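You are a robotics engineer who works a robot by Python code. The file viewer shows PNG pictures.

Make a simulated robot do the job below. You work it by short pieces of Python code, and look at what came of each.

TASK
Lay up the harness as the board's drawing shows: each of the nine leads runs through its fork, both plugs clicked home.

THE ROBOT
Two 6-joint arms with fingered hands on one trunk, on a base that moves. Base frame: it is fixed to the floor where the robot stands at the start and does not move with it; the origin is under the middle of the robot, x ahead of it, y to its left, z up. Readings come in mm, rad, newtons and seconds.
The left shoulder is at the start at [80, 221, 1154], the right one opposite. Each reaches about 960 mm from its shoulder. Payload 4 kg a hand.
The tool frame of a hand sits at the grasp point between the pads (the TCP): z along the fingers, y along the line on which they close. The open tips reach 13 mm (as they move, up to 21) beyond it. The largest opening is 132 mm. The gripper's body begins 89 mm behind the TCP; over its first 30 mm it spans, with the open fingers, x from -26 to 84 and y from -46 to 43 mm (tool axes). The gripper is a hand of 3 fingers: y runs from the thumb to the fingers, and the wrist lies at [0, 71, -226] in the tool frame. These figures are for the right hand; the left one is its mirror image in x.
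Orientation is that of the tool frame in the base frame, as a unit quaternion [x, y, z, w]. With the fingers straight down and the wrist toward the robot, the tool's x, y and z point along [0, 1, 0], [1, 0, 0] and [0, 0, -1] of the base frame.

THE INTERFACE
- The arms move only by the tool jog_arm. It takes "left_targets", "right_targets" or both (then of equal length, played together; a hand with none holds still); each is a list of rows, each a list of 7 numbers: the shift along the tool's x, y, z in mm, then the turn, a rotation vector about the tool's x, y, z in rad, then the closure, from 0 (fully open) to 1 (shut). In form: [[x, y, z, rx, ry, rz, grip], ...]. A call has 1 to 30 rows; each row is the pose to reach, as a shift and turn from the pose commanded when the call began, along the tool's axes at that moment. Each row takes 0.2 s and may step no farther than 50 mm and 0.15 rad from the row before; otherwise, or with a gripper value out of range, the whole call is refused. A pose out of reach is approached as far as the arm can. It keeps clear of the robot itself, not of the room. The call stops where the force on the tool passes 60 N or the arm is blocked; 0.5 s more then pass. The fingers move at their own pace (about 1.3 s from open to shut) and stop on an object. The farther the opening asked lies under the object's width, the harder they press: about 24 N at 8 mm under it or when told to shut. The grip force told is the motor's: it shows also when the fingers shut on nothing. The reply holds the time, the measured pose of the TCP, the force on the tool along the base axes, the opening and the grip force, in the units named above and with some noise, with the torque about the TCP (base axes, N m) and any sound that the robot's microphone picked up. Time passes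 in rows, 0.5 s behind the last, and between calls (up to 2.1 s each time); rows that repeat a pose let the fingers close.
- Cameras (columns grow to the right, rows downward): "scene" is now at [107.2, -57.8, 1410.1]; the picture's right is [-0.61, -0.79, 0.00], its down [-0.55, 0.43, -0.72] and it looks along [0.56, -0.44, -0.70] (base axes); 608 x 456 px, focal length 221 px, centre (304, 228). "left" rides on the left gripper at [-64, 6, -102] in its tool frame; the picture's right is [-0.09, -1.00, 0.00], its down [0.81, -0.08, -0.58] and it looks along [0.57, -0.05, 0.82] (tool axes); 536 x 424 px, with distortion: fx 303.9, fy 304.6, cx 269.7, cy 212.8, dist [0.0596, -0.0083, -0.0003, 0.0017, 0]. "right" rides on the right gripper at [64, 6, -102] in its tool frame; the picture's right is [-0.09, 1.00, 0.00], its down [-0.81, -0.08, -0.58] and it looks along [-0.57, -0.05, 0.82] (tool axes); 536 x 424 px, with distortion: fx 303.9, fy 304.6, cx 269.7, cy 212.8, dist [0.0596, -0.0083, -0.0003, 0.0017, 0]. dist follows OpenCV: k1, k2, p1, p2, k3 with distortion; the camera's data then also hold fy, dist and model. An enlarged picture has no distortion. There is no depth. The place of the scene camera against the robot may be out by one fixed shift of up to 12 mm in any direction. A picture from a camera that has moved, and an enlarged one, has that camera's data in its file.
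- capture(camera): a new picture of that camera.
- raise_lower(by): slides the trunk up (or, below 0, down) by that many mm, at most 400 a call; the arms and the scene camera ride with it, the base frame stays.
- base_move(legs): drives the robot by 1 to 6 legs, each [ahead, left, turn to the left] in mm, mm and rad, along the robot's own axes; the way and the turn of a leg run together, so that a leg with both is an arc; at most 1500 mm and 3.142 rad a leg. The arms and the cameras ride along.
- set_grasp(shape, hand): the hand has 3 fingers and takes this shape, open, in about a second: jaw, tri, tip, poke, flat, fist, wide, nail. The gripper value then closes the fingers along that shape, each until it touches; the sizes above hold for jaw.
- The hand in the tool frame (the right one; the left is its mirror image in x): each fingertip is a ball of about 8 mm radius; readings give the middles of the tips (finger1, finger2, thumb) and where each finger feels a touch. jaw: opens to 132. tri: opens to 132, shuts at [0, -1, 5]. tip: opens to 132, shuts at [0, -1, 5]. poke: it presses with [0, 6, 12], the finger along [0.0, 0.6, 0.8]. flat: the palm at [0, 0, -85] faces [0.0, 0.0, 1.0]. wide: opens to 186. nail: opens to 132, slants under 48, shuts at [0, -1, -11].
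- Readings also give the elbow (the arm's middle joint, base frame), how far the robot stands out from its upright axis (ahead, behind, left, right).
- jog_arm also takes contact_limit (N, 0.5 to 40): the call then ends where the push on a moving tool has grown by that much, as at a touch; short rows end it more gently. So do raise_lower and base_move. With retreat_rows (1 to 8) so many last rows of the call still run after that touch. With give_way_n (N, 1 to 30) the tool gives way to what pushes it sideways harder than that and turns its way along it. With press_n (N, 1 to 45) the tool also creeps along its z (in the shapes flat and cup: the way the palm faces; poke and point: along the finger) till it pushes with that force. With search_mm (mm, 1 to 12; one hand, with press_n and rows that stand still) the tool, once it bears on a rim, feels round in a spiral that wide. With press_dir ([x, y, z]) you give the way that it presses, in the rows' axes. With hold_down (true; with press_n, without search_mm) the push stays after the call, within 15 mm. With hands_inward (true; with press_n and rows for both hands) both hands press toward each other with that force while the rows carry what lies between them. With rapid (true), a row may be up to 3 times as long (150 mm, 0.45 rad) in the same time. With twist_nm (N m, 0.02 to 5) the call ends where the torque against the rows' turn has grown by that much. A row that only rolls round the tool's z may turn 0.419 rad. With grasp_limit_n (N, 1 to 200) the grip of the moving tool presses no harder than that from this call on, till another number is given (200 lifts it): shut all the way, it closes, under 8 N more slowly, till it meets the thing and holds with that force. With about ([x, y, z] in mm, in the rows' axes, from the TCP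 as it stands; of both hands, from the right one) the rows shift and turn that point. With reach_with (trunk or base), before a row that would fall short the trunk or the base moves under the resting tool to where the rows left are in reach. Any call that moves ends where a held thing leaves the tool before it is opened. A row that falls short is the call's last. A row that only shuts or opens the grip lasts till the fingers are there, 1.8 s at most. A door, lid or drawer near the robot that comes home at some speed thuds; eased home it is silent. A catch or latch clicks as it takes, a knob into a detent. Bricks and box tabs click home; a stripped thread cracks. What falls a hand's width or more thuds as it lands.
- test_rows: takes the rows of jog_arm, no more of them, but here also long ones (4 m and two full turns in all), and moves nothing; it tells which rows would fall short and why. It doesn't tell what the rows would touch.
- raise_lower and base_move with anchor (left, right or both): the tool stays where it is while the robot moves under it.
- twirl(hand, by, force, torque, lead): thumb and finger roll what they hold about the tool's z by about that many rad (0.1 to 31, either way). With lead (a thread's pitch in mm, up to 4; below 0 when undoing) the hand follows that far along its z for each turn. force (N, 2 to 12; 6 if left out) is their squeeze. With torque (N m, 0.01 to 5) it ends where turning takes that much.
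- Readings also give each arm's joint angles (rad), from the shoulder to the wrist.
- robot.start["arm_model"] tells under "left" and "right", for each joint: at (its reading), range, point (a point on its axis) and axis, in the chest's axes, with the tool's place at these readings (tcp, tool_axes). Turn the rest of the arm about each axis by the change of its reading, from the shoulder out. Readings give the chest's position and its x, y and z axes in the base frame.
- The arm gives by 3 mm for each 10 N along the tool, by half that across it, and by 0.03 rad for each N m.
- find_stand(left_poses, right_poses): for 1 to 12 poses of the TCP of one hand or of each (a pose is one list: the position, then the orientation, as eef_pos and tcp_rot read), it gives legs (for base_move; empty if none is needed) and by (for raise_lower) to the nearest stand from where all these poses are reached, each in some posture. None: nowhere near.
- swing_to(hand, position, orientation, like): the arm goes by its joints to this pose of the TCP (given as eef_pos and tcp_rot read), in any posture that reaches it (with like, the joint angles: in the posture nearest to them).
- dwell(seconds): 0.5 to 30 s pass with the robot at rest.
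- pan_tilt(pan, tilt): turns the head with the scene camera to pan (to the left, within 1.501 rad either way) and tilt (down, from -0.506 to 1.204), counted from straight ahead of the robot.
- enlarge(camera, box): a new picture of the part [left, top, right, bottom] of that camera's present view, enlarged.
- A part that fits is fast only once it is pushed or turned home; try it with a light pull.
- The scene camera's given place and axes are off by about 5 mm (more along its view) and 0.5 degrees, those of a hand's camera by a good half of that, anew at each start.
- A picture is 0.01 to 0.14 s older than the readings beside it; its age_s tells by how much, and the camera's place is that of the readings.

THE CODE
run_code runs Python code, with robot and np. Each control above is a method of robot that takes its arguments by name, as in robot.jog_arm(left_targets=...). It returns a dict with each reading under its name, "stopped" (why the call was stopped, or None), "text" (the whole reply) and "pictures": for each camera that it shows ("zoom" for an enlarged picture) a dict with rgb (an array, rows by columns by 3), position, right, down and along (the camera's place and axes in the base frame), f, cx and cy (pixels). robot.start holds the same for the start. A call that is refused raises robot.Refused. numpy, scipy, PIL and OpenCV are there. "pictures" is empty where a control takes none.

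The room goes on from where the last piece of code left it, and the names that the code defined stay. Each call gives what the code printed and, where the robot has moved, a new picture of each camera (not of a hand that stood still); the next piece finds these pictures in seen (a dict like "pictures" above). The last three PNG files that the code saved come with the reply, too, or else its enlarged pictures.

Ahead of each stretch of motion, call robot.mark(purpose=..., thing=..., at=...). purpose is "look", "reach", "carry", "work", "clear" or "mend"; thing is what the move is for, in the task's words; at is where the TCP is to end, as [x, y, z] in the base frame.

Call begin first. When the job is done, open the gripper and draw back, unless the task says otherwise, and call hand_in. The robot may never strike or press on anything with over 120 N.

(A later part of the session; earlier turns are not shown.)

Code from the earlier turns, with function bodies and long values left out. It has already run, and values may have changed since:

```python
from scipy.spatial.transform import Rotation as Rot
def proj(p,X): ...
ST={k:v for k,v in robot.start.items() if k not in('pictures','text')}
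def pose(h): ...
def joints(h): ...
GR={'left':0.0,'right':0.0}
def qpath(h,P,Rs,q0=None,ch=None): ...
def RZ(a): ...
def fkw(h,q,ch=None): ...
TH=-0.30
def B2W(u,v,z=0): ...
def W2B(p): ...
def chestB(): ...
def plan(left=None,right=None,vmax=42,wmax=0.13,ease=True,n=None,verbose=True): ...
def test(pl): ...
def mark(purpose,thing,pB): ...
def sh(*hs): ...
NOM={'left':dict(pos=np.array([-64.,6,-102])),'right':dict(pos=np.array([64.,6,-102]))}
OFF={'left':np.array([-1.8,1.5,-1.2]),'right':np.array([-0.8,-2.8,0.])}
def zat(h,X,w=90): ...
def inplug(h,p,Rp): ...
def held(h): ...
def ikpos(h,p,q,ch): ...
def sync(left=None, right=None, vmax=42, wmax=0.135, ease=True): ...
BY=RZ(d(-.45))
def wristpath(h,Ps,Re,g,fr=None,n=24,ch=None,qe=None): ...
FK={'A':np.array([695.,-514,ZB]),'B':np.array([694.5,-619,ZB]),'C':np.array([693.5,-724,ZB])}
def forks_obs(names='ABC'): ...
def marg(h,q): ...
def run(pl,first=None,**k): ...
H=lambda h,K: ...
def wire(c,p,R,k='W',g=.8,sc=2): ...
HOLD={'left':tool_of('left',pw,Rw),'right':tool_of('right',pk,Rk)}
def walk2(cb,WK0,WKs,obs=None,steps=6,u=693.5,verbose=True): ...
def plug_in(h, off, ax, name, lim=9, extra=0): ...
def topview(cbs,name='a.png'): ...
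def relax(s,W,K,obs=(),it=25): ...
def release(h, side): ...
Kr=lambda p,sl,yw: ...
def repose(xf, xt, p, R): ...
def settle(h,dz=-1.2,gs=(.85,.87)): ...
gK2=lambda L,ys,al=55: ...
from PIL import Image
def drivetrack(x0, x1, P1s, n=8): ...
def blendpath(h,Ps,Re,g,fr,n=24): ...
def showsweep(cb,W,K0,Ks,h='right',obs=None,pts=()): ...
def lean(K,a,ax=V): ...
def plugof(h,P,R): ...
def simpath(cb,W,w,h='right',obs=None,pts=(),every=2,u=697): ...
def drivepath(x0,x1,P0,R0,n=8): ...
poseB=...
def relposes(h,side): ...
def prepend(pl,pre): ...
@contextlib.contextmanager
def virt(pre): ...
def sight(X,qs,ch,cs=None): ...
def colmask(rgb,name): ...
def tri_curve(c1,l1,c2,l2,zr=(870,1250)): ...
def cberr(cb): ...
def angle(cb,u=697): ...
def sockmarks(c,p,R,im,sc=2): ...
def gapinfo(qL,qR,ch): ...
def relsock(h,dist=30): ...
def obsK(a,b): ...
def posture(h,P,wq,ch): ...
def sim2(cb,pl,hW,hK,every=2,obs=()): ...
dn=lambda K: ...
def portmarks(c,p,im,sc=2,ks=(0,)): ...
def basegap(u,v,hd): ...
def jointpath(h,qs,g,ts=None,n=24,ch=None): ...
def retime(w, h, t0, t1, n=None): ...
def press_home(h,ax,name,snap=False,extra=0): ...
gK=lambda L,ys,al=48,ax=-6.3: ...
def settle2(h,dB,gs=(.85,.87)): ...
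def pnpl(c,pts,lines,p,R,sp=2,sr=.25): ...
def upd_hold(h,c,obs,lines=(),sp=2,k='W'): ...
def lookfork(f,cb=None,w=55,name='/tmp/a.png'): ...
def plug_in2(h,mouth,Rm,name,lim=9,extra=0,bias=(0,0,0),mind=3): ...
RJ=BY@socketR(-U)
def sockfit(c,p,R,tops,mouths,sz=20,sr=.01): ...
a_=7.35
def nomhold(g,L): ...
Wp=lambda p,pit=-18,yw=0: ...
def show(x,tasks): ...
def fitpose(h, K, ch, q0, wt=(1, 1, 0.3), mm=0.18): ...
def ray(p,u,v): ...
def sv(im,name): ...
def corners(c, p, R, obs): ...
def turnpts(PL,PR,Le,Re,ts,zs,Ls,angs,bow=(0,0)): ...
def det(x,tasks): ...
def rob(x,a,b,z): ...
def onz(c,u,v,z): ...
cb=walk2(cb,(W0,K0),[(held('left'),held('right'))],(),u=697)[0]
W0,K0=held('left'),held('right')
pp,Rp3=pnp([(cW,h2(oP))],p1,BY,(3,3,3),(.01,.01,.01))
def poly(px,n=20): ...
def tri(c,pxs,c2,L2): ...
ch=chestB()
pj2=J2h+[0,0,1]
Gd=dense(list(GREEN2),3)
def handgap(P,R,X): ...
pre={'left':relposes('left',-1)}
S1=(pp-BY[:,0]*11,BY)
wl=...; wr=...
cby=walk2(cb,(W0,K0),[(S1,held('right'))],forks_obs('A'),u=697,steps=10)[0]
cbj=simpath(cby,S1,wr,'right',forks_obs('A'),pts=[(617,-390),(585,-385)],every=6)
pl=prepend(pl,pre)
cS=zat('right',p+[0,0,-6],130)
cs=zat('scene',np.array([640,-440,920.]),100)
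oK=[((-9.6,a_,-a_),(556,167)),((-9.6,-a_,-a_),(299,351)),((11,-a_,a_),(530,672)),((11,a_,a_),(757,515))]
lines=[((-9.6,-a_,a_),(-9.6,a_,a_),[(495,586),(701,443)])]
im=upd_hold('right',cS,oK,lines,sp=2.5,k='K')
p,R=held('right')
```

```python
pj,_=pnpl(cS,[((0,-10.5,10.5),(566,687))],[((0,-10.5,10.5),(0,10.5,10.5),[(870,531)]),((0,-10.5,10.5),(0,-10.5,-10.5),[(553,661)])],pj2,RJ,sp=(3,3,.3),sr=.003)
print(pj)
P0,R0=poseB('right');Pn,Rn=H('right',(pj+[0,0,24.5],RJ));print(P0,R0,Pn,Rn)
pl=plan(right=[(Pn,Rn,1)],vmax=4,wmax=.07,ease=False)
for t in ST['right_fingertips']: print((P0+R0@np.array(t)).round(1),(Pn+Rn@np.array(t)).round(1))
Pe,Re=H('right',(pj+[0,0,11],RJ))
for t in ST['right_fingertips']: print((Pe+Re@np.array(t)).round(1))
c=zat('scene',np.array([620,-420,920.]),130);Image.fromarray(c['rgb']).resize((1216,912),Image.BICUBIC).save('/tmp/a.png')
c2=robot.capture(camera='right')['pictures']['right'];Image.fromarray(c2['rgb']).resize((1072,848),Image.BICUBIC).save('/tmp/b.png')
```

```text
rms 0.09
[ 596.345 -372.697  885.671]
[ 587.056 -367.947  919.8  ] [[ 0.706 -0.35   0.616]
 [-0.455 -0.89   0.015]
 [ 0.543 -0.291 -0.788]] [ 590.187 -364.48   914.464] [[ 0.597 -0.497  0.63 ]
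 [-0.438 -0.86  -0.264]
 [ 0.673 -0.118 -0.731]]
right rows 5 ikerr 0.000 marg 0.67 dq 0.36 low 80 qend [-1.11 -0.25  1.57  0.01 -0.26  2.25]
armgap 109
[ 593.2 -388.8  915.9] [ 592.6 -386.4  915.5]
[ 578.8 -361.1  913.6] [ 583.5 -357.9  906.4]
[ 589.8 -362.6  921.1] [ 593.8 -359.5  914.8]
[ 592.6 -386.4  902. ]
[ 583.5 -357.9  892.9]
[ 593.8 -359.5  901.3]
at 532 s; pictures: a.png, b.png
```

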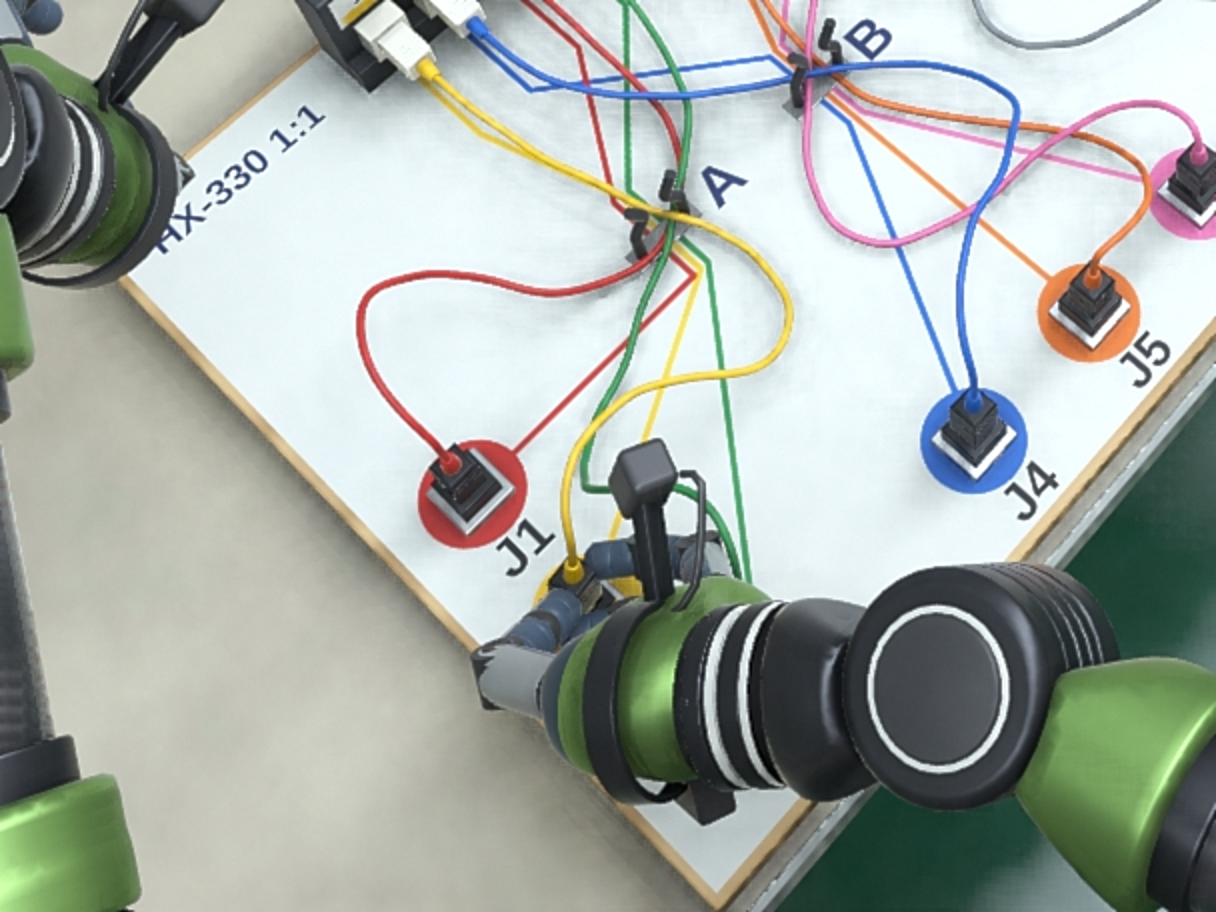

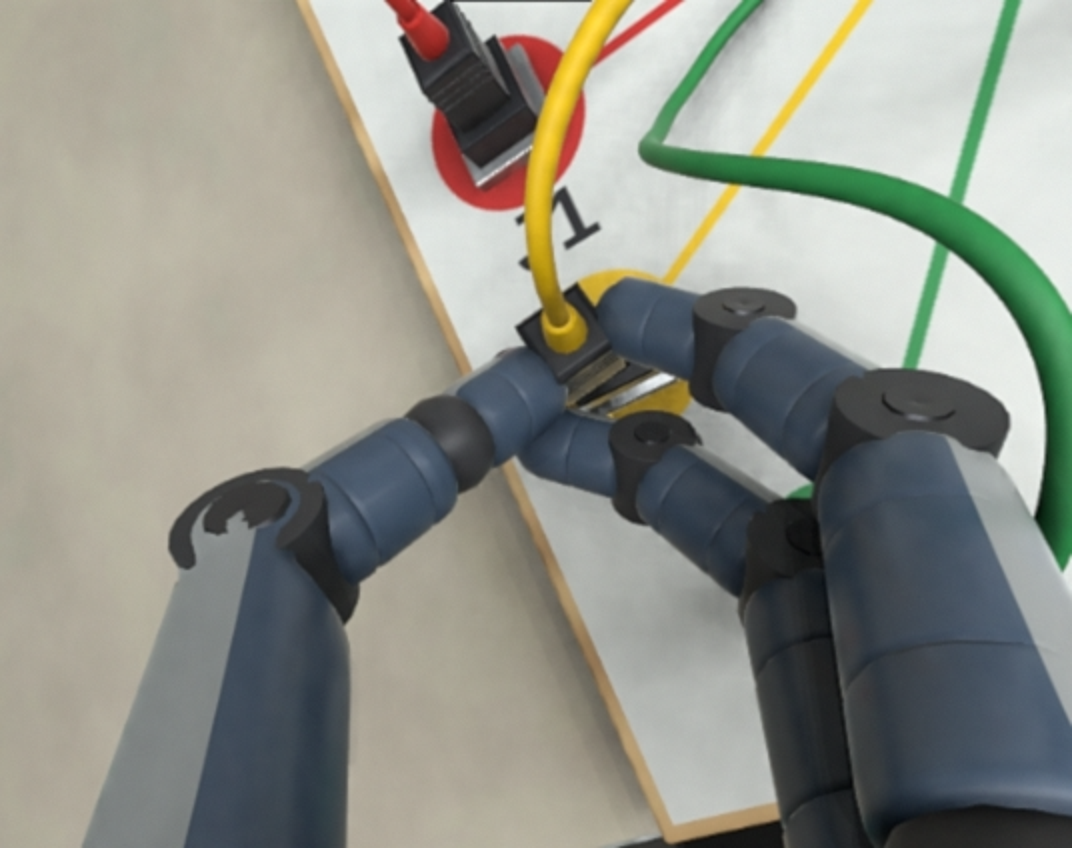

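```python
pl=plan(right=[(Pn,Rn,1)],vmax=4,wmax=.05,ease=False)
mark('carry',"yellow lead's black plug to J2",Pn)
r=run(pl);sh('right')
cS2=zat('right',pj+[0,0,20],130)
p,R=held('right');im=wire(cS2,p,R,'K',.7);im=sockmarks(cS2,pj,RJ,im);Image.fromarray(im).save('/tmp/a.png')
inplug('right',p,R);print(p+20.1*R[:,0]-pj)
```

```text
right rows 6 ikerr 0.000 marg 0.67 dq 0.31 low 80 qend [-1.11 -0.25  1.57  0.01 -0.26  2.25]
armgap 109
['stops so far: 2']
t 534.1 right [ 590.4 -366.2  914.3] F [-0.6 -0.1 -0.3] w 7.1 gf 23.9 tips [[11.7, 17.5, 6.5], [-12.3, -1.4, -0.1], [0.2, -6.1, 0.7]] [('right_touch', [[9.2, 12.3, 5.2], None, [0.4, -1.9, 2.0]])]
right tips [[-5.3, 13.7, 3.7], [3.7, -14.7, 13.0], [-4.6, -13.2, 2.7]] touch [[-5.2, 7.8, 3.4], None, [-3.3, -9.1, 3.8]]
[ 0.122 -1.801  4.25 ]
at 534 s; pictures: scene, right, a.png
```

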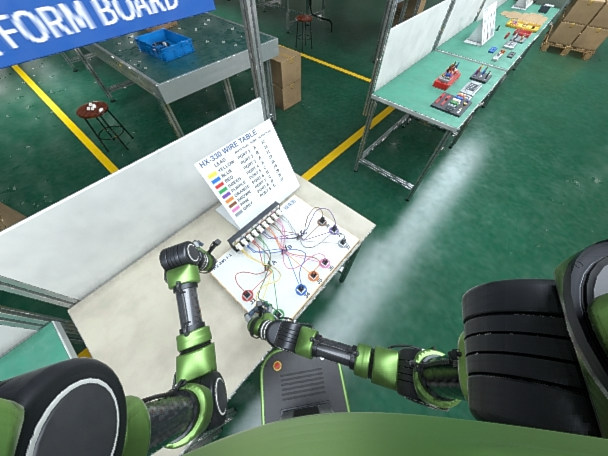

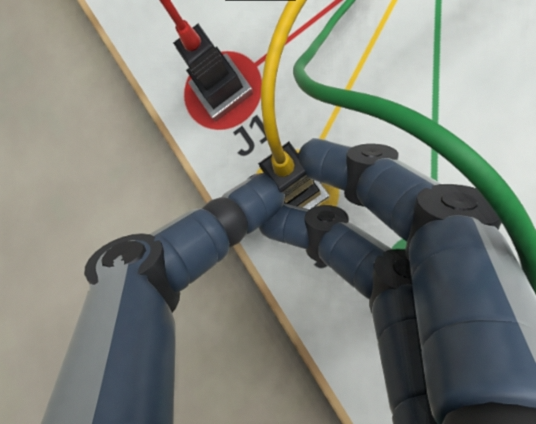

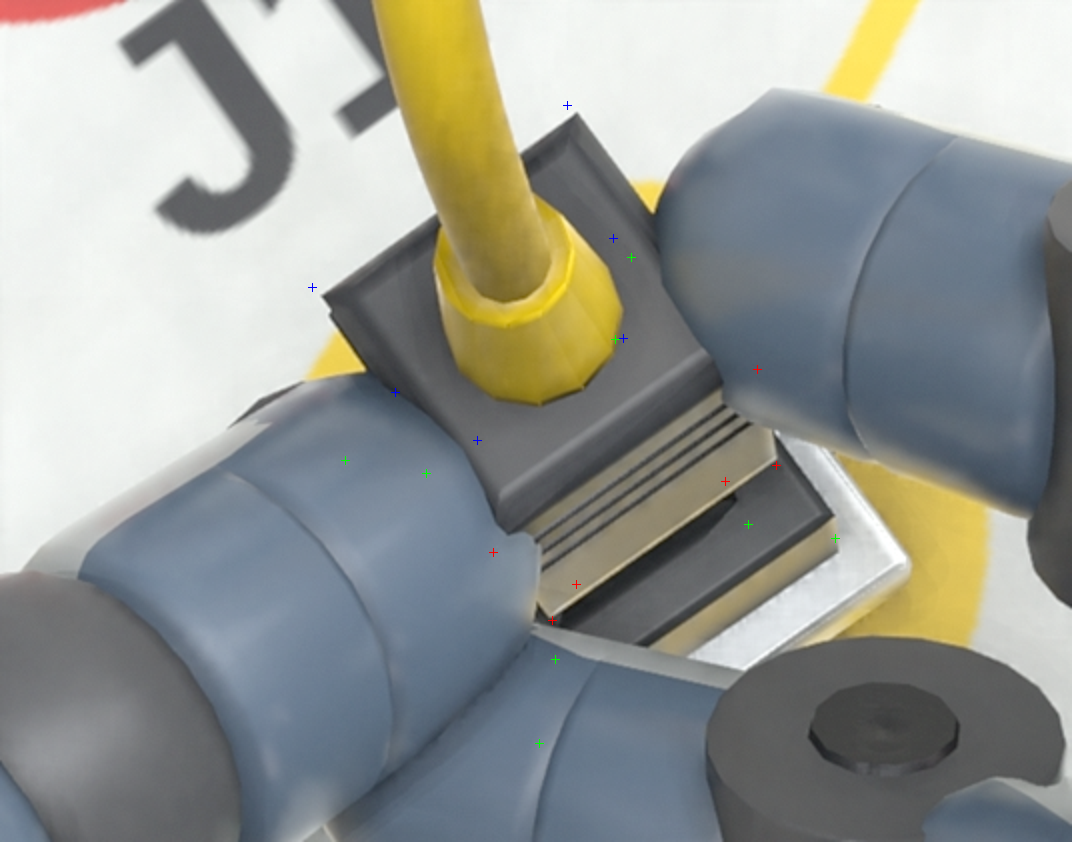

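```python
cS3=zat('right',pj+[0,0,20],130)
print(cS3['position']-cS2['position'],np.degrees(np.linalg.norm(cS3['along']-cS2['along'])))
print(poseB('right')[0])
p,R=held('right');im=wire(cS3,p,R,'K',.6);im=sockmarks(cS3,pj,RJ,im);Image.fromarray(im).save('/tmp/a.png')
```

```text
[0. 0. 0.] 0.0
[ 590.384 -366.185  914.3  ]
at 534 s; pictures: a.png
```

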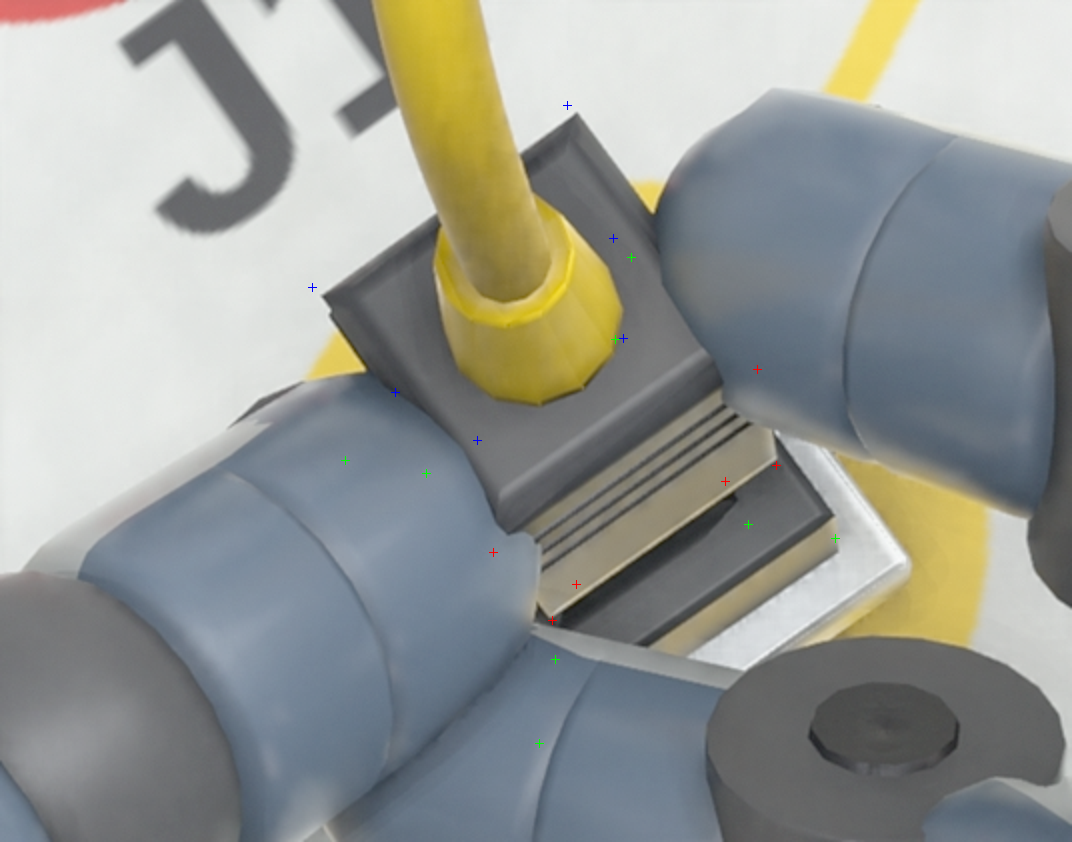

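```python
oK=[((-9.6,a_,-a_),(577,113)),((-9.6,-a_,-a_),(322,296)),((11,-a_,a_),(553,617)),((11,a_,a_),(778,459))]
lines=[((-9.6,-a_,a_),(-9.6,a_,a_),[(517,530),(722,388)])]
im=upd_hold('right',cS3,oK,lines,sp=1,k='K')
pjb,_=pnpl(cS3,[((0,10.5,10.5),(833,518)),((0,6.9,6.9),(738,499))],[((0,-10.5,10.5),(0,10.5,10.5),[(648,646)]),((0,10.5,10.5),(0,10.5,-10.5),[(778,437)])],pj,RJ,sp=(3,3,.3),sr=.003)
print(pjb,pj)
p,R=held('right');print(p+20.1*R[:,0]-pjb,np.degrees(Rot.from_matrix(RJ.T@R).as_rotvec()))
im=sockmarks(cS3,pjb,RJ,im);Image.fromarray(im).save('/tmp/a.png')
print(ST['right_eef_pos'] if 'right_eef_pos' in ST else list(ST))
```

```text
rms 0.04
right [0.3 0.2 0.2] [-0.2 -0.2 -0.1]
right tips [[-5.6, 13.5, 3.6], [3.5, -15.0, 12.7], [-4.9, -13.4, 2.5]] touch [[-5.5, 7.6, 3.3], None, [-3.6, -9.3, 3.6]]
rms 0.22
[ 597.534 -373.266  885.71 ] [ 596.345 -372.697  885.671]
[-1.293 -1.395  3.924] [ 0.032 -0.276  0.075]
[455.8, -524.3, 914.3]
at 534 s; pictures: a.png
```

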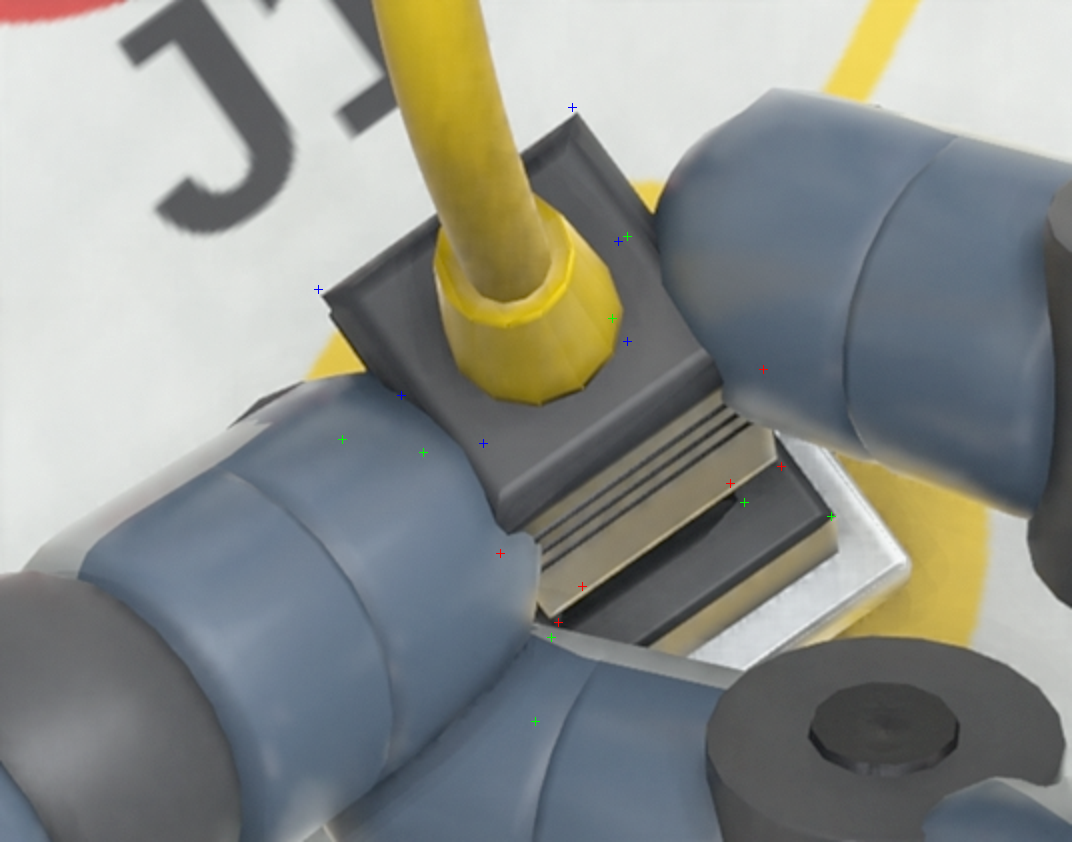

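```python
r=robot.capture(camera='right');print([k for k in r]);print(r['text'][:600])
c=r['pictures']['right'];print(c['position'],seen['right']['position'],c.get('age_s'))
print(W2B(np.array(c['position'])),W2B(np.array(seen['right']['position'])))
print(joints('right').round(3))
```

```text
['stopped', 'text', 'taken', 'pictures']
taken
[ 425.8 -520.7 1030.2] [ 425.8 -520.7 1030.2] 0.09
[ 560.66  -371.611 1030.2  ] [ 560.66  -371.611 1030.2  ]
[-1.117 -0.253  1.573 -0.031 -0.255  2.297]
at 534 s; pictures: none, as the robot has not moved
```

```python
P,R=pose('right');print(P+R@np.array([64,6,-102.]),c['position'],NOM['right']['pos'],OFF['right'])
print(P+R@NOM['right']['pos'])
M=np.array([c['right'],c['down'],c['along']]).T
print(M, R@NOM['right']['R'])
print(np.degrees(Rot.from_matrix(M@(R@NOM['right']['R']).T).as_rotvec()))
Rn_W=RZ(TH)@Rn;print(B2W(Pn)+Rn_W@NOM['right']['pos'],np.degrees(Rot.from_matrix(M@(Rn_W@NOM['right']['R']).T).as_rotvec()))
```

```text
[ 426.467 -521.314 1031.204] [ 425.8 -520.7 1030.2] [  64.    6. -102.] [-0.8 -2.8  0. ]
[ 426.467 -521.314 1031.204]
[[-0.768 -0.604  0.213]
 [-0.616  0.788  0.013]
 [-0.175 -0.121 -0.977]] [[-0.77  -0.601  0.214]
 [-0.613  0.79   0.015]
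 [-0.178 -0.119 -0.977]]
[-0.154  0.052  0.161]
Traceback (most recent call last):
  File "code371", line 6, in <module>
    Rn_W=RZ(TH)@Rn;print(B2W(Pn)+Rn_W@NOM['right']['pos'],np.degrees(Rot.from_matrix(M@(Rn_W@NOM['right']['R']).T).as_rotvec()))
                         ~~~^^^^
TypeError: B2W() missing 1 required positional argument: 'v'
at 534 s; pictures: none, as the robot has not moved
```

```python
s=robot.start;Ps=np.array(s['right_eef_pos']);Rs_=Rot.from_quat(s['right_tcp_rot']).as_matrix();cs=s['pictures']['right']
off=Rs_.T@(np.array(cs['position'])-Ps);Ms=Rs_.T@np.array([cs['right'],cs['down'],cs['along']]).T;print(off,np.degrees(Rot.from_matrix(NOM['right']['R'].T@Ms).as_rotvec()))
Rnow=Rot.from_matrix(M@Ms.T).as_matrix();Pnow=np.array(c['position'])-Rnow@off
print(W2B(Pnow),poseB('right')[0],Pn,np.degrees(Rot.from_matrix(Rnow@R.T).as_rotvec()),np.degrees(Rot.from_matrix(Rnow@Rn_W.T).as_rotvec()))
```

```text
[  62.7      6.31  -102.518] [-0.061  0.064  0.023]
[ 590.974 -366.446  913.858] [ 590.384 -366.185  914.3  ] [ 590.187 -364.48   914.464] [-0.167 -0.036  0.18 ] [-0.292  0.085 -0.1  ]
at 534 s; pictures: none, as the robot has not moved
```

```python
ok=plug_in2('right',pjb,RJ,"yellow lead's black plug into J2",extra=1,mind=1.8);print(ok)
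cS4=zat('right',pjb+[0,0,15],130)
p,R=held('right');im=wire(cS4,p,R,'K',.6);im=sockmarks(cS4,pjb,RJ,im);Image.fromarray(im).save('/tmp/a.png')
print(p-pjb)
```

```text
gap 3.9 side [-1.3 -1.4  0. ]
['stops so far: 2', "stopped in row 6 (right hand): the force on the tool changed by as much as was asked; the commanded pose now lies on the row's line, as far along as the tool got"]
t 535.9 right [ 591.5 -365.1  907. ] F [-1.4 -0.5 -1.3] w 7.2 gf 23.8 tips [[12.5, 16.9, 7.3], [-12.2, -0.7, 0.4], [0.2, -6.1, 0.7]] [('right_touch', [[8.8, 13.5, 5.3], None, [0.3, -0.8, 2.2]])]
depth 3.3 side [ 0.2 -0.3  0. ]
['heard: snap', 'stops so far: 2']
t 537.4 right [ 593.3 -363.6  901.9] F [-4.6 -1.  16.9] w 7.6 gf 23.8 tips [[11.7, 16.5, 6.0], [-12.2, -0.7, 0.4], [-0.4, -5.0, 0.1]] [('right_touch', [[8.7, 12.3, 4.2], None, [-0.4, -1.4, 0.7]])]
went 5.1
['stops so far: 2']
t 538.6 right [ 592.  -364.6  905.1] F [ 0.3 -0.5 -9.1] w 6.4 gf 24.3 tips [[11.8, 16.6, 6.7], [-12.2, -0.7, 0.4], [0.6, -5.5, 1.0]] [('right_touch', [[9.5, 13.5, 5.2], None, [0.3, -0.4, 2.4]])]
pull 9.1 N, moved -3.2
True
[ 0.552  0.268 14.832]
at 539 s; pictures: scene, right, a.png
```

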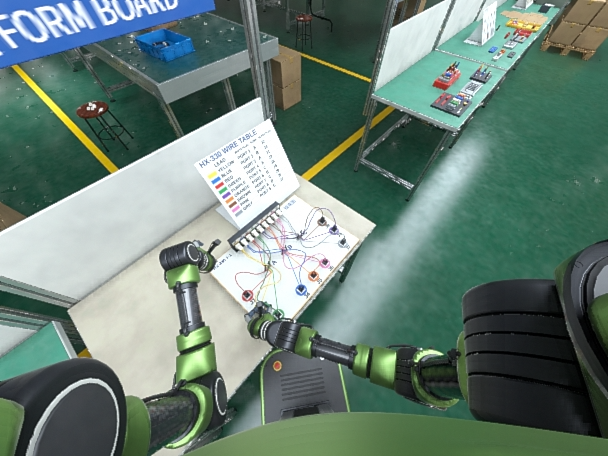

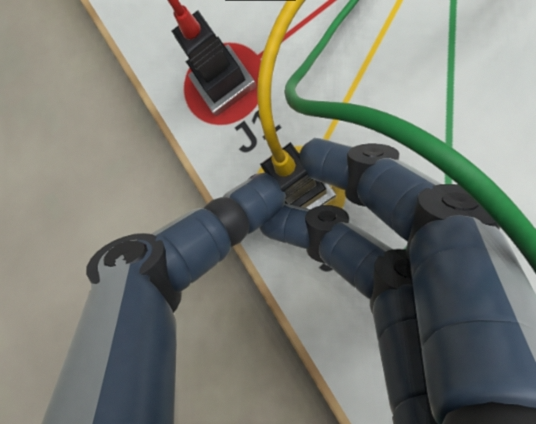

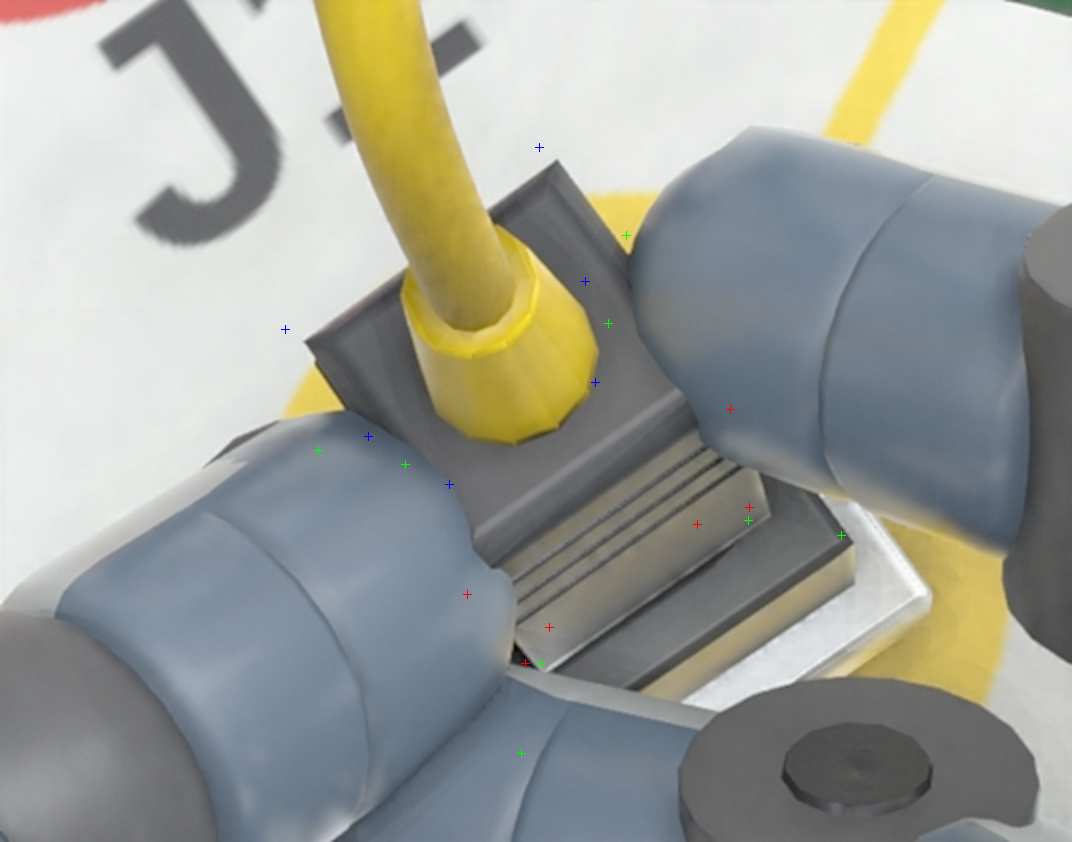

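```python
oK=[((-9.6,a_,-a_),(557,160)),((-9.6,-a_,-a_),(305,342)),((11,-a_,a_),(545,672)),((11,a_,a_),(770,515))]
p0,R0=held('right');pp,RR=pnpl(cS4,oK,[],p0,R0,4)
pjc,_=pnpl(cS4,[((0,10.5,10.5),(852,543))],[((0,-10.5,10.5),(0,10.5,10.5),[(640,690)]),((0,10.5,10.5),(0,10.5,-10.5),[(815,495)])],pjb,RJ,sp=(3,3,.3),sr=.003)
print(pp-pjc,np.degrees(Rot.from_matrix(RJ.T@RR).as_rotvec()))
cA=zat('scene',FK['A']*[1,1,0]+[0,0,900],40)
im=np.ascontiguousarray(np.array(Image.fromarray(cA['rgb']).resize((1216,912),Image.BICUBIC)));Image.fromarray(im).save('/tmp/b.png')
lookfork('A',w=40)
cl=robot.capture(camera='left')['pictures']['left'];Image.fromarray(cl['rgb']).resize((1072,848),Image.BICUBIC).save('/tmp/c.png')
print(FK)
```

```text
rms 0.01
rms 0.06
[ 0.831 -0.135 13.156] [-0.618 -3.643  0.304]
{'A': array([ 697., -514.,  868.]), 'B': array([ 697., -619.,  868.]), 'C': array([ 697., -724.,  868.])}
at 539 s; pictures: b.png, a.png, c.png
```

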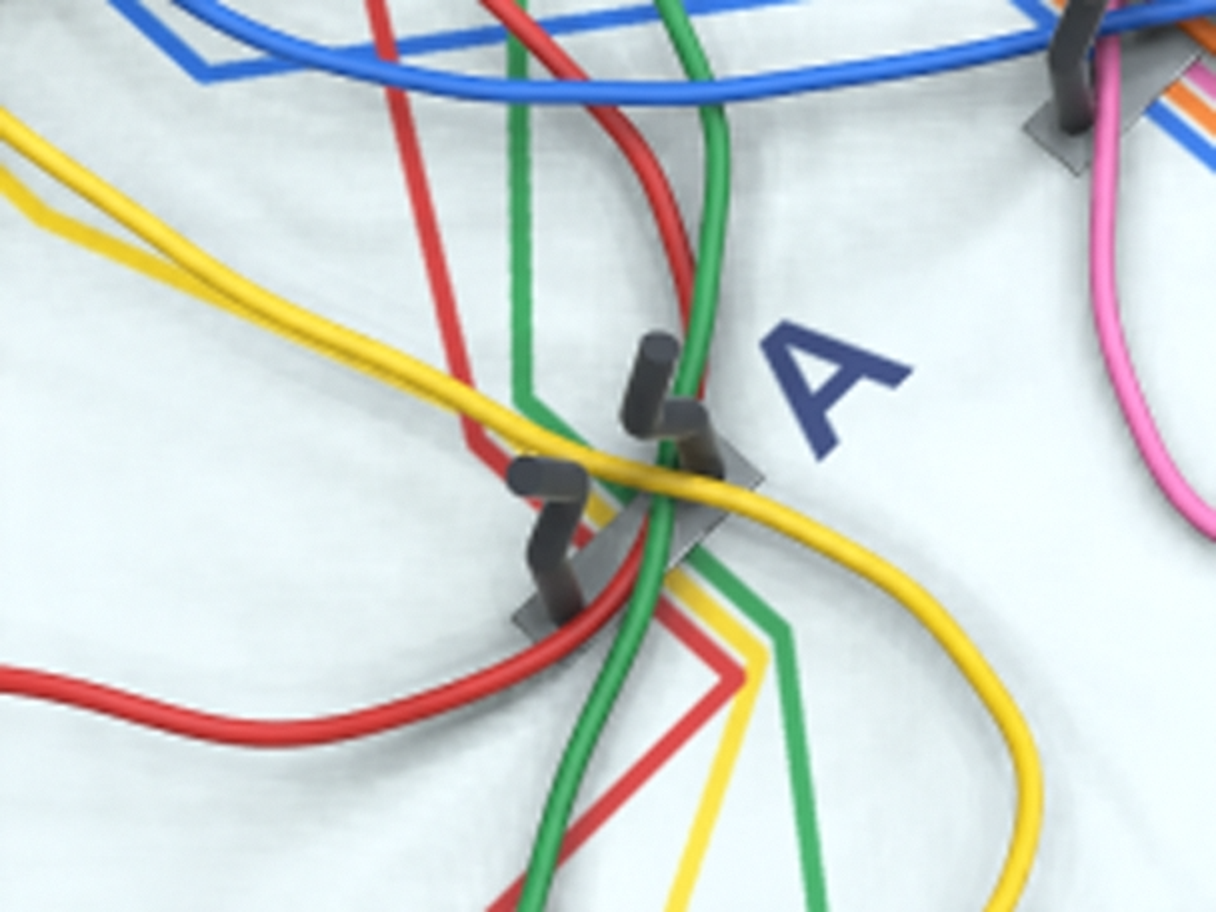

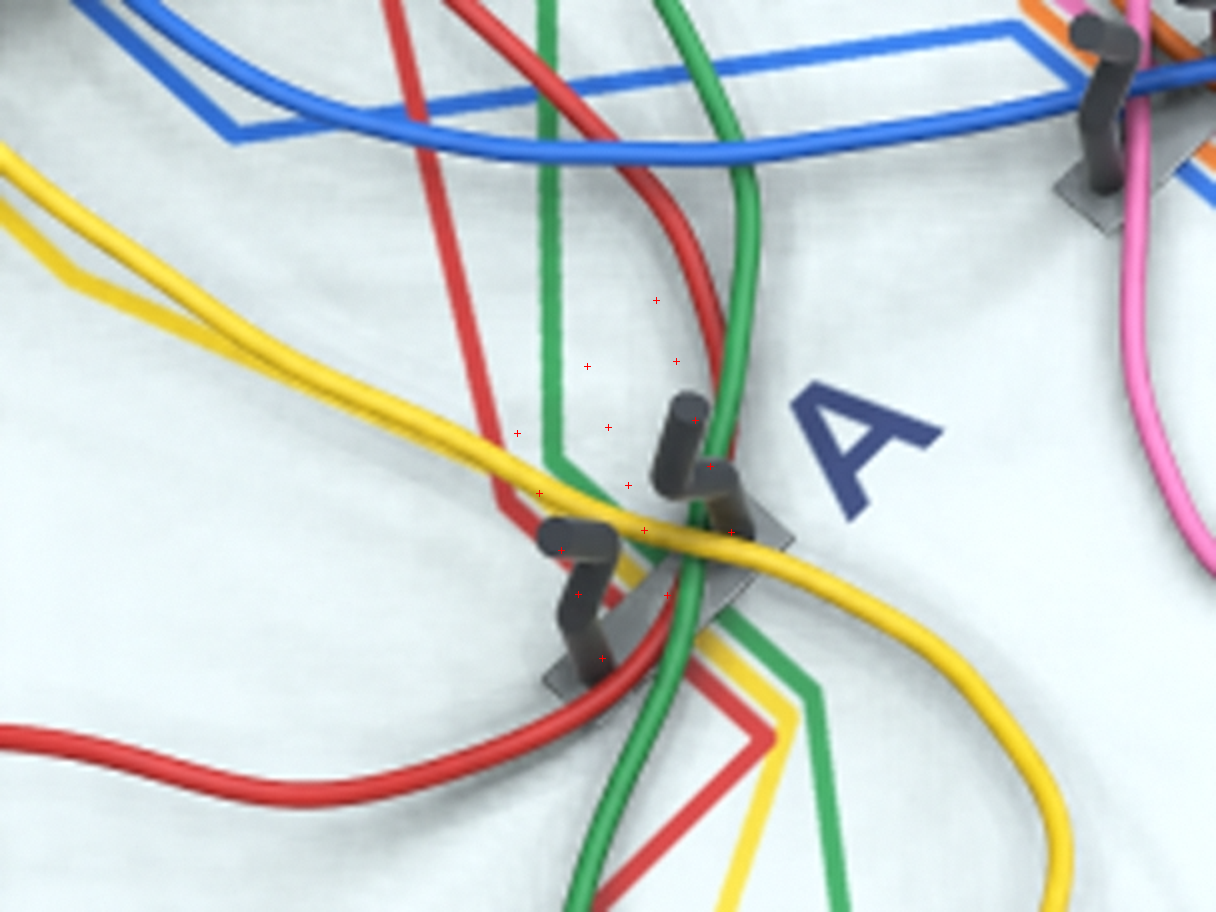

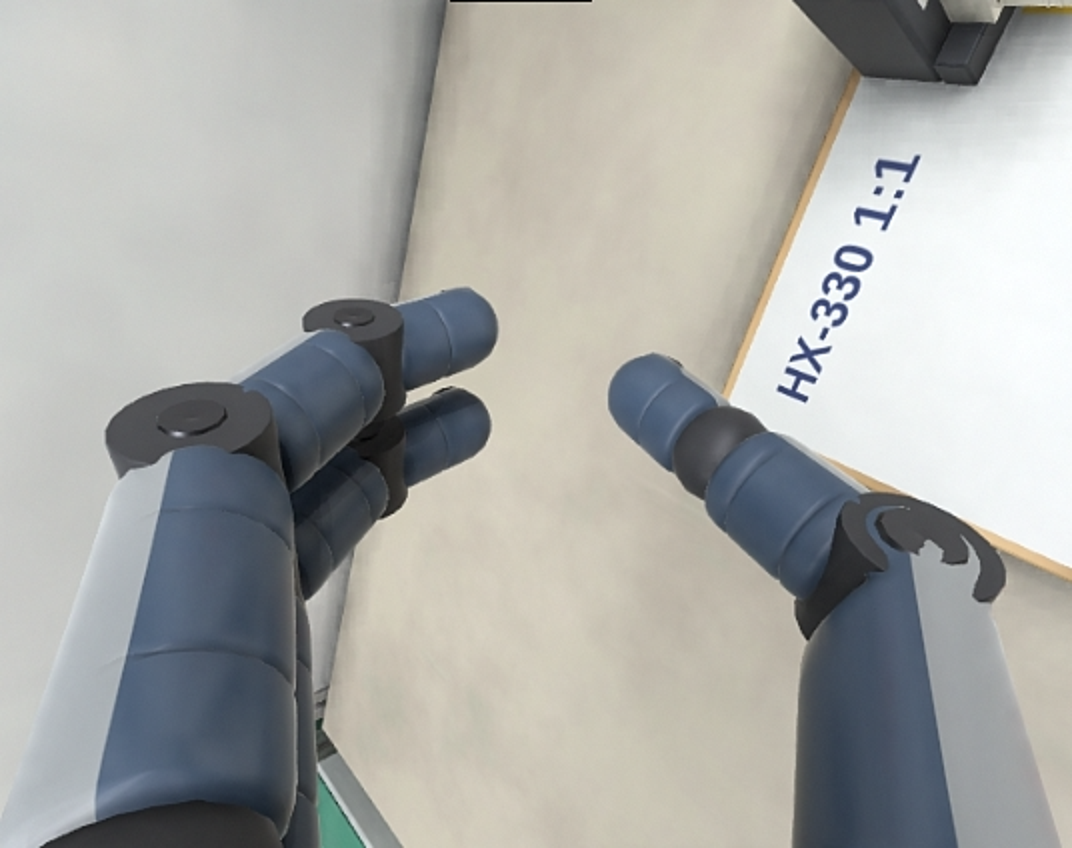

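```python
P0,R0=poseB('right');print(P0,R0,joints('right'),chestB())
```

```text
[ 591.999 -364.638  905.1  ] [[ 0.594 -0.491  0.637]
 [-0.436 -0.862 -0.258]
 [ 0.676 -0.124 -0.727]] [-1.115 -0.243  1.536  0.007 -0.22   2.255] (array([ 252.73, -254.27, 1565.3 ]), array([[ 0.764,  0.645,  0.001],
       [-0.645,  0.764, -0.001],
       [-0.002, -0.   ,  1.   ]]))
at 539 s; pictures: none, as the robot has not moved
```

```python
ch=chestB()
def camat(h,P,R):
    M=R@NOM[h]['R'];return dict(position=P+R@(NOM[h]['pos']+OFF[h]),right=M[:,0],down=M[:,1],along=M[:,2],f=304,cx=269.7,cy=212.8,dist=None)
def see(h,P,R):
    c=camat(h,P,R);return c['position'].round(0),[proj(c,X).round(0).tolist() for X in (FK['A']+[0,0,25],FK['B']+[0,0,25],FK['C']+[0,0,25],np.array([860,-500,900.]),np.array([596,-373,900.]))]
q0=joints('right')
for Pe in ([500,-325,1020],[480,-330,1050]):
  for q4 in(0,):
    for q5 in(-.22,-.5,-.8,.2,.5):
        q=q0.copy();q[3]=q4;q[4]=q5;q=ikpos('right',np.array(Pe,float),q,ch);P,R=fkw('right',q,ch);print(Pe,q.round(2),R[:,2].round(2),see('right',P,R))
print(poseB('left'),joints('left'))
```

```text
Traceback (most recent call last):
  File "code376", line 10, in <module>
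    q=q0.copy();q[3]=q4;q[4]=q5;q=ikpos('right',np.array(Pe,float),q,ch);P,R=fkw('right',q,ch);print(Pe,q.round(2),R[:,2].round(2),see('right',P,R))
                                                                         ^^^
ValueError: too many values to unpack (expected 2)
at 539 s; pictures: none, as the robot has not moved
```

```python
for Pe in ([500,-325,1020],[480,-330,1050]):
    for q5 in(-.22,-.5,-.8,.2,.5):
        q=q0.copy();q[4]=q5;q=ikpos('right',np.array(Pe,float),q,ch);P,R=fkw('right',q,ch)[:2];print(Pe,q.round(2),R[:,2].round(2),see('right',P,R))
print(poseB('left'),joints('left'))
qL=joints('left')
for Pe in ([760,-260,1060],[700,-230,1060],[760,-300,1060]):
    for d5 in(0,.3,-.3):
        q=qL.copy();q[4]+=d5;q=ikpos('left',np.array(Pe,float),q,ch);P,R=fkw('left',q,ch)[:2];print(Pe,q.round(2),R[:,2].round(2),see('left',P,R))
```

```text
[500, -325, 1020] [-1.32 -0.56  2.    0.01 -0.22  2.26] [ 0.76 -0.07 -0.64] (array([ 458., -345., 1131.]), [[438.0, -61.0], [572.0, -141.0], [734.0, -237.0], [343.0, -159.0], [330.0, 107.0]])
[500, -325, 1020] [-1.32 -0.51  2.06  0.01 -0.5   2.26] [ 0.67 -0.13 -0.73] (array([ 474., -333., 1137.]), [[416.0, -78.0], [542.0, -143.0], [681.0, -216.0], [323.0, -209.0], [308.0, 92.0]])
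[500, -325, 1020] [-1.31 -0.42  2.09  0.01 -0.8   2.26] [ 0.55 -0.22 -0.81] (array([ 492., -321., 1140.]), [[395.0, -102.0], [513.0, -152.0], [633.0, -203.0], [303.0, -284.0], [285.0, 72.0]])
[500, -325, 1020] [-1.32 -0.58  1.86  0.01  0.2   2.26] [ 0.88  0.01 -0.48] (array([ 436., -360., 1116.]), [[475.0, -44.0], [627.0, -149.0], [837.0, -295.0], [375.0, -103.0], [365.0, 127.0]])
[500, -325, 1020] [-1.32 -0.56  1.72  0.01  0.5   2.26] [ 0.94  0.06 -0.34] (array([ 423., -369., 1101.]), [[506.0, -37.0], [676.0, -166.0], [938.0, -364.0], [400.0, -74.0], [392.0, 139.0]])
[480, -330, 1050] [-1.34 -0.64  2.12  0.01 -0.22  2.26] [ 0.78 -0.04 -0.63] (array([ 436., -352., 1159.]), [[427.0, -36.0], [547.0, -105.0], [691.0, -188.0], [346.0, -125.0], [328.0, 112.0]])
[480, -330, 1050] [-1.34 -0.59  2.18  0.01 -0.5   2.26] [ 0.69 -0.1  -0.72] (array([ 451., -341., 1166.]), [[403.0, -53.0], [516.0, -110.0], [642.0, -174.0], [324.0, -168.0], [304.0, 96.0]])
[480, -330, 1050] [-1.34 -0.5   2.21  0.01 -0.8   2.26] [ 0.58 -0.18 -0.79] (array([ 468., -329., 1169.]), [[380.0, -77.0], [488.0, -122.0], [598.0, -168.0], [302.0, -230.0], [279.0, 75.0]])
[480, -330, 1050] [-1.34 -0.66  1.97  0.01  0.2   2.26] [ 0.89  0.04 -0.46] (array([ 415., -368., 1144.]), [[468.0, -17.0], [604.0, -108.0], [788.0, -231.0], [381.0, -76.0], [367.0, 134.0]])
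[480, -330, 1050] [-1.34 -0.64  1.83  0.01  0.5   2.26] [ 0.95  0.08 -0.31] (array([ 402., -377., 1128.]), [[503.0, -9.0], [656.0, -120.0], [885.0, -286.0], [410.0, -50.0], [397.0, 148.0]])
(array([ 862.326, -366.85 , 1041.5  ]), array([[ 0.054,  0.7  ,  0.713],
       [ 0.96 ,  0.16 , -0.23 ],
       [-0.275,  0.696, -0.663]])) [ 0.185 -0.101  1.934  0.195 -1.602  0.504]
[760, -260, 1060] [ 0.31 -0.47  2.29  0.2  -1.6   0.5 ] [ 0.73 -0.13 -0.67] (array([ 695., -308., 1152.]), [[961.0, -377.0], [1651.0, -1259.0], [6338.0, -7251.0], [462.0, -231.0], [988.0, 125.0]])
[760, -260, 1060] [ 0.3  -0.58  2.27  0.2  -1.3   0.5 ] [ 0.83 -0.15 -0.54] (array([ 683., -304., 1145.]), [[1083.0, -320.0], [1908.0, -1171.0], [7182.0, -6610.0], [517.0, -174.0], [1161.0, 218.0]])
[760, -260, 1060] [ 0.32 -0.34  2.26  0.2  -1.9   0.5 ] [ 0.6 -0.1 -0.8] (array([ 709., -313., 1158.]), [[855.0, -457.0], [1489.0, -1494.0], [9430.0, -14485.0], [393.0, -303.0], [864.0, 47.0]])
[700, -230, 1060] [ 0.33 -0.64  2.4   0.2  -1.6   0.5 ] [ 0.69 -0.1  -0.71] (array([ 641., -281., 1155.]), [[789.0, -464.0], [1283.0, -1283.0], [3736.0, -5350.0], [394.0, -314.0], [789.0, -4.0]])
[700, -230, 1060] [ 0.31 -0.74  2.37  0.2  -1.3   0.5 ] [ 0.8  -0.12 -0.59] (array([ 629., -277., 1148.]), [[865.0, -390.0], [1381.0, -1084.0], [3343.0, -3724.0], [453.0, -246.0], [872.0, 46.0]])
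[700, -230, 1060] [ 0.34 -0.51  2.38  0.2  -1.9   0.5 ] [ 0.56 -0.07 -0.82] (array([ 654., -286., 1159.]), [[709.0, -568.0], [1209.0, -1655.0], [6925.0, -14090.0], [313.0, -403.0], [716.0, -58.0]])
[760, -300, 1060] [ 0.21 -0.43  2.26  0.2  -1.6   0.5 ] [ 0.72 -0.21 -0.66] (array([ 689., -340., 1152.]), [[762.0, -216.0], [1055.0, -698.0], [1757.0, -1851.0], [394.0, -118.0], [879.0, 175.0]])
[760, -300, 1060] [ 0.19 -0.53  2.24  0.2  -1.3   0.5 ] [ 0.82 -0.24 -0.53] (array([ 677., -335., 1144.]), [[844.0, -162.0], [1181.0, -606.0], [1913.0, -1572.0], [442.0, -75.0], [1005.0, 266.0]])
[760, -300, 1060] [ 0.21 -0.3   2.22  0.2  -1.9   0.5 ] [ 0.59 -0.17 -0.79] (array([ 702., -347., 1158.]), [[684.0, -283.0], [947.0, -850.0], [1732.0, -2538.0], [333.0, -169.0], [781.0, 98.0]])
at 539 s; pictures: none, as the robot has not moved
```

```python
import itertools
def search(h,Pe,q0,targets,g4,g5,g6,top=6):
    out=[]
    for d4,d5,d6 in itertools.product(g4,g5,g6):
        q=q0.copy();q[3:]+=[d4,d5,d6]
        q=ikpos(h,np.array(Pe,float),q,ch);P,R=fkw(h,q,ch)[:2];c=camat(h,P,R)
        if min((X-c['position'])@c['along'] for X in targets)<50: continue
        px=np.array([proj(c,X) for X in targets])
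        if (px[:,0]>20).all() and (px[:,0]<515).all() and (px[:,1]>20).all() and (px[:,1]<150).all():
            out.append((np.sqrt(d4**2+d5**2+.6*d6**2),q.round(2),R[:,2].round(2),c['position'].round(0),px.round(0).tolist(),marg(h,q)))
    out.sort(key=lambda x:x[0])
    for o in out[:top]: print(o)
TG=[FK[k]+[0,0,25] for k in 'ABC']
search('right',[470,-370,1030],q0,TG,[-.8,-.4,0,.4,.8],np.arange(-.9,1.0,.3),np.arange(-1.5,1.6,.25))
print()
search('left',[730,-290,1040],qL,TG,np.arange(-1.2,1.3,.3),np.arange(-.3,1.0,.3),np.arange(-1.5,1.6,.3))
```

```text
(np.float64(0.44440972086577946), array([-1.38, -0.69,  2.  , -0.39, -0.22,  2.  ]), array([ 0.93, -0.16, -0.34]), array([ 399., -342., 1123.]), [[345.0, 122.0], [417.0, 129.0], [482.0, 136.0]], np.float64(0.46523901079807106))
(np.float64(0.4898979485566357), array([-1.31, -0.66,  2.12,  0.01, -0.52,  1.76]), array([ 0.81, -0.2 , -0.55]), array([ 423., -342., 1137.]), [[349.0, 60.0], [428.0, 66.0], [498.0, 71.0]], np.float64(0.44439127014880553))
(np.float64(0.5000000000000001), array([-1.44, -0.63,  2.09, -0.39, -0.52,  2.26]), array([ 0.8 , -0.28, -0.53]), array([ 424., -340., 1137.]), [[328.0, 52.0], [406.0, 48.0], [475.0, 44.0]], np.float64(0.42922559228970214))
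(np.float64(0.5361902647381805), array([-1.45, -0.65,  2.07, -0.39, -0.52,  2.  ]), array([ 0.87, -0.24, -0.42]), array([ 411., -327., 1125.]), [[325.0, 103.0], [392.0, 117.0], [448.0, 129.0]], np.float64(0.4129561223940319))
(np.float64(0.7141428428542851), array([-1.31, -0.59,  2.17,  0.01, -0.82,  1.76]), array([ 0.73, -0.26, -0.64]), array([ 439., -331., 1139.]), [[343.0, 31.0], [419.0, 46.0], [483.0, 59.0]], np.float64(0.3924430213244907))
(np.float64(0.7211102550927979), array([-1.49, -0.55,  2.12, -0.39, -0.82,  2.26]), array([ 0.71, -0.39, -0.58]), array([ 439., -324., 1137.]), [[301.0, 29.0], [375.0, 31.0], [436.0, 33.0]], np.float64(0.37548576616791496))

(np.float64(0.9767292357659829), array([ 0.88, -0.4 ,  1.96,  1.1 , -1.9 ,  0.2 ]), array([ 0.47, -0.69, -0.54]), array([ 706., -245., 1151.]), [[411.0, 124.0], [449.0, 68.0], [481.0, 22.0]], np.float64(0.002097134307031373))
(np.float64(1.056409011699541), array([ 0.93, -0.4 ,  1.89,  1.1 , -1.9 , -0.1 ]), array([ 0.51, -0.76, -0.4 ]), array([ 689., -236., 1142.]), [[417.0, 138.0], [446.0, 83.0], [469.0, 40.0]], np.float64(0.025092089781319944))
(np.float64(1.2585706178041822), array([ 0.93, -0.34,  1.86,  1.4 , -1.9 ,  0.8 ]), array([ 0.31, -0.73, -0.62]), array([ 753., -222., 1140.]), [[341.0, 149.0], [383.0, 119.0], [415.0, 95.0]], np.float64(0.10512999999999995))
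(np.float64(1.321362932732715), array([ 0.89, -0.28,  1.86,  1.4 , -1.9 ,  1.1 ]), array([ 0.16, -0.69, -0.71]), array([ 776., -227., 1135.]), [[338.0, 120.0], [385.0, 92.0], [422.0, 70.0]], np.float64(0.10512999999999995))
(np.float64(1.4198591479439082), array([ 0.85, -0.21,  1.82,  1.4 , -1.9 ,  1.4 ]), array([-0.02, -0.65, -0.76]), array([ 798., -231., 1124.]), [[341.0, 87.0], [394.0, 63.0], [435.0, 44.0]], np.float64(0.10512999999999995))
(np.float64(1.4696938456699076), array([ 0.7 , -0.25,  2.  ,  1.1 , -1.6 ,  2.  ]), array([-0.13, -0.41, -0.9 ]), array([ 805., -230., 1116.]), [[392.0, 128.0], [448.0, 137.0], [491.0, 144.0]], np.float64(0.26318843479791537))
at 539 s; pictures: none, as the robot has not moved
```

```python
pre={'right':relsock('right',32)}
with virt(pre):
    Pv=poseB('right')[0];print(Pv)
    wr=wristpath('right',[Pv+[-30,24,26],Pv+[-64,34,62],[475,-345,1025]],None,[.82,.8,.75],fr=[.08,.45,1],n=24,qe=[-.35,-.42,2.1])
    wl=wristpath('left',[[820,-325,1052],[780,-285,1062],[745,-255,1070]],None,GR['left'],n=24,qe=list(qL[3:]))
    pl=sync(wl,wr,vmax=30,wmax=.1)
pl=prepend(pl,pre);test(pl)
print(see('right',pl['right'][0][-1],pl['right'][1][-1]));print(pl['right'][0].round(0))
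```

```text
[ 571.62  -356.384  928.35 ]
left rows 10 ikerr 0.000 marg -0.15 dq 0.08 low 212 qend [ 0.31 -0.52  2.34  0.19 -1.6   0.5 ]
right rows 10 ikerr 0.000 marg 0.40 dq 0.19 low 108 qend [-1.46 -0.62  2.03 -0.35 -0.42  2.1 ]
armgap 103 at 1
dist [308. 294. 285. 283. 287.]
every row is in reach
(array([ 418., -317., 1127.]), [[370.0, 88.0], [445.0, 93.0], [512.0, 97.0], [334.0, -0.0], [264.0, 149.0]])
[[ 592. -365.  904.]
 [ 592. -365.  904.]
 [ 587. -363.  911.]
 [ 572. -356.  928.]
 [ 565. -350.  933.]
 [ 552. -338.  945.]
 [ 538. -331.  958.]
 [ 526. -326.  970.]
 [ 514. -323.  984.]
 [ 503. -323.  995.]
 [ 494. -327. 1005.]
 [ 485. -334. 1014.]
 [ 478. -341. 1022.]
 [ 475. -345. 1025.]]
at 539 s; pictures: scene
```

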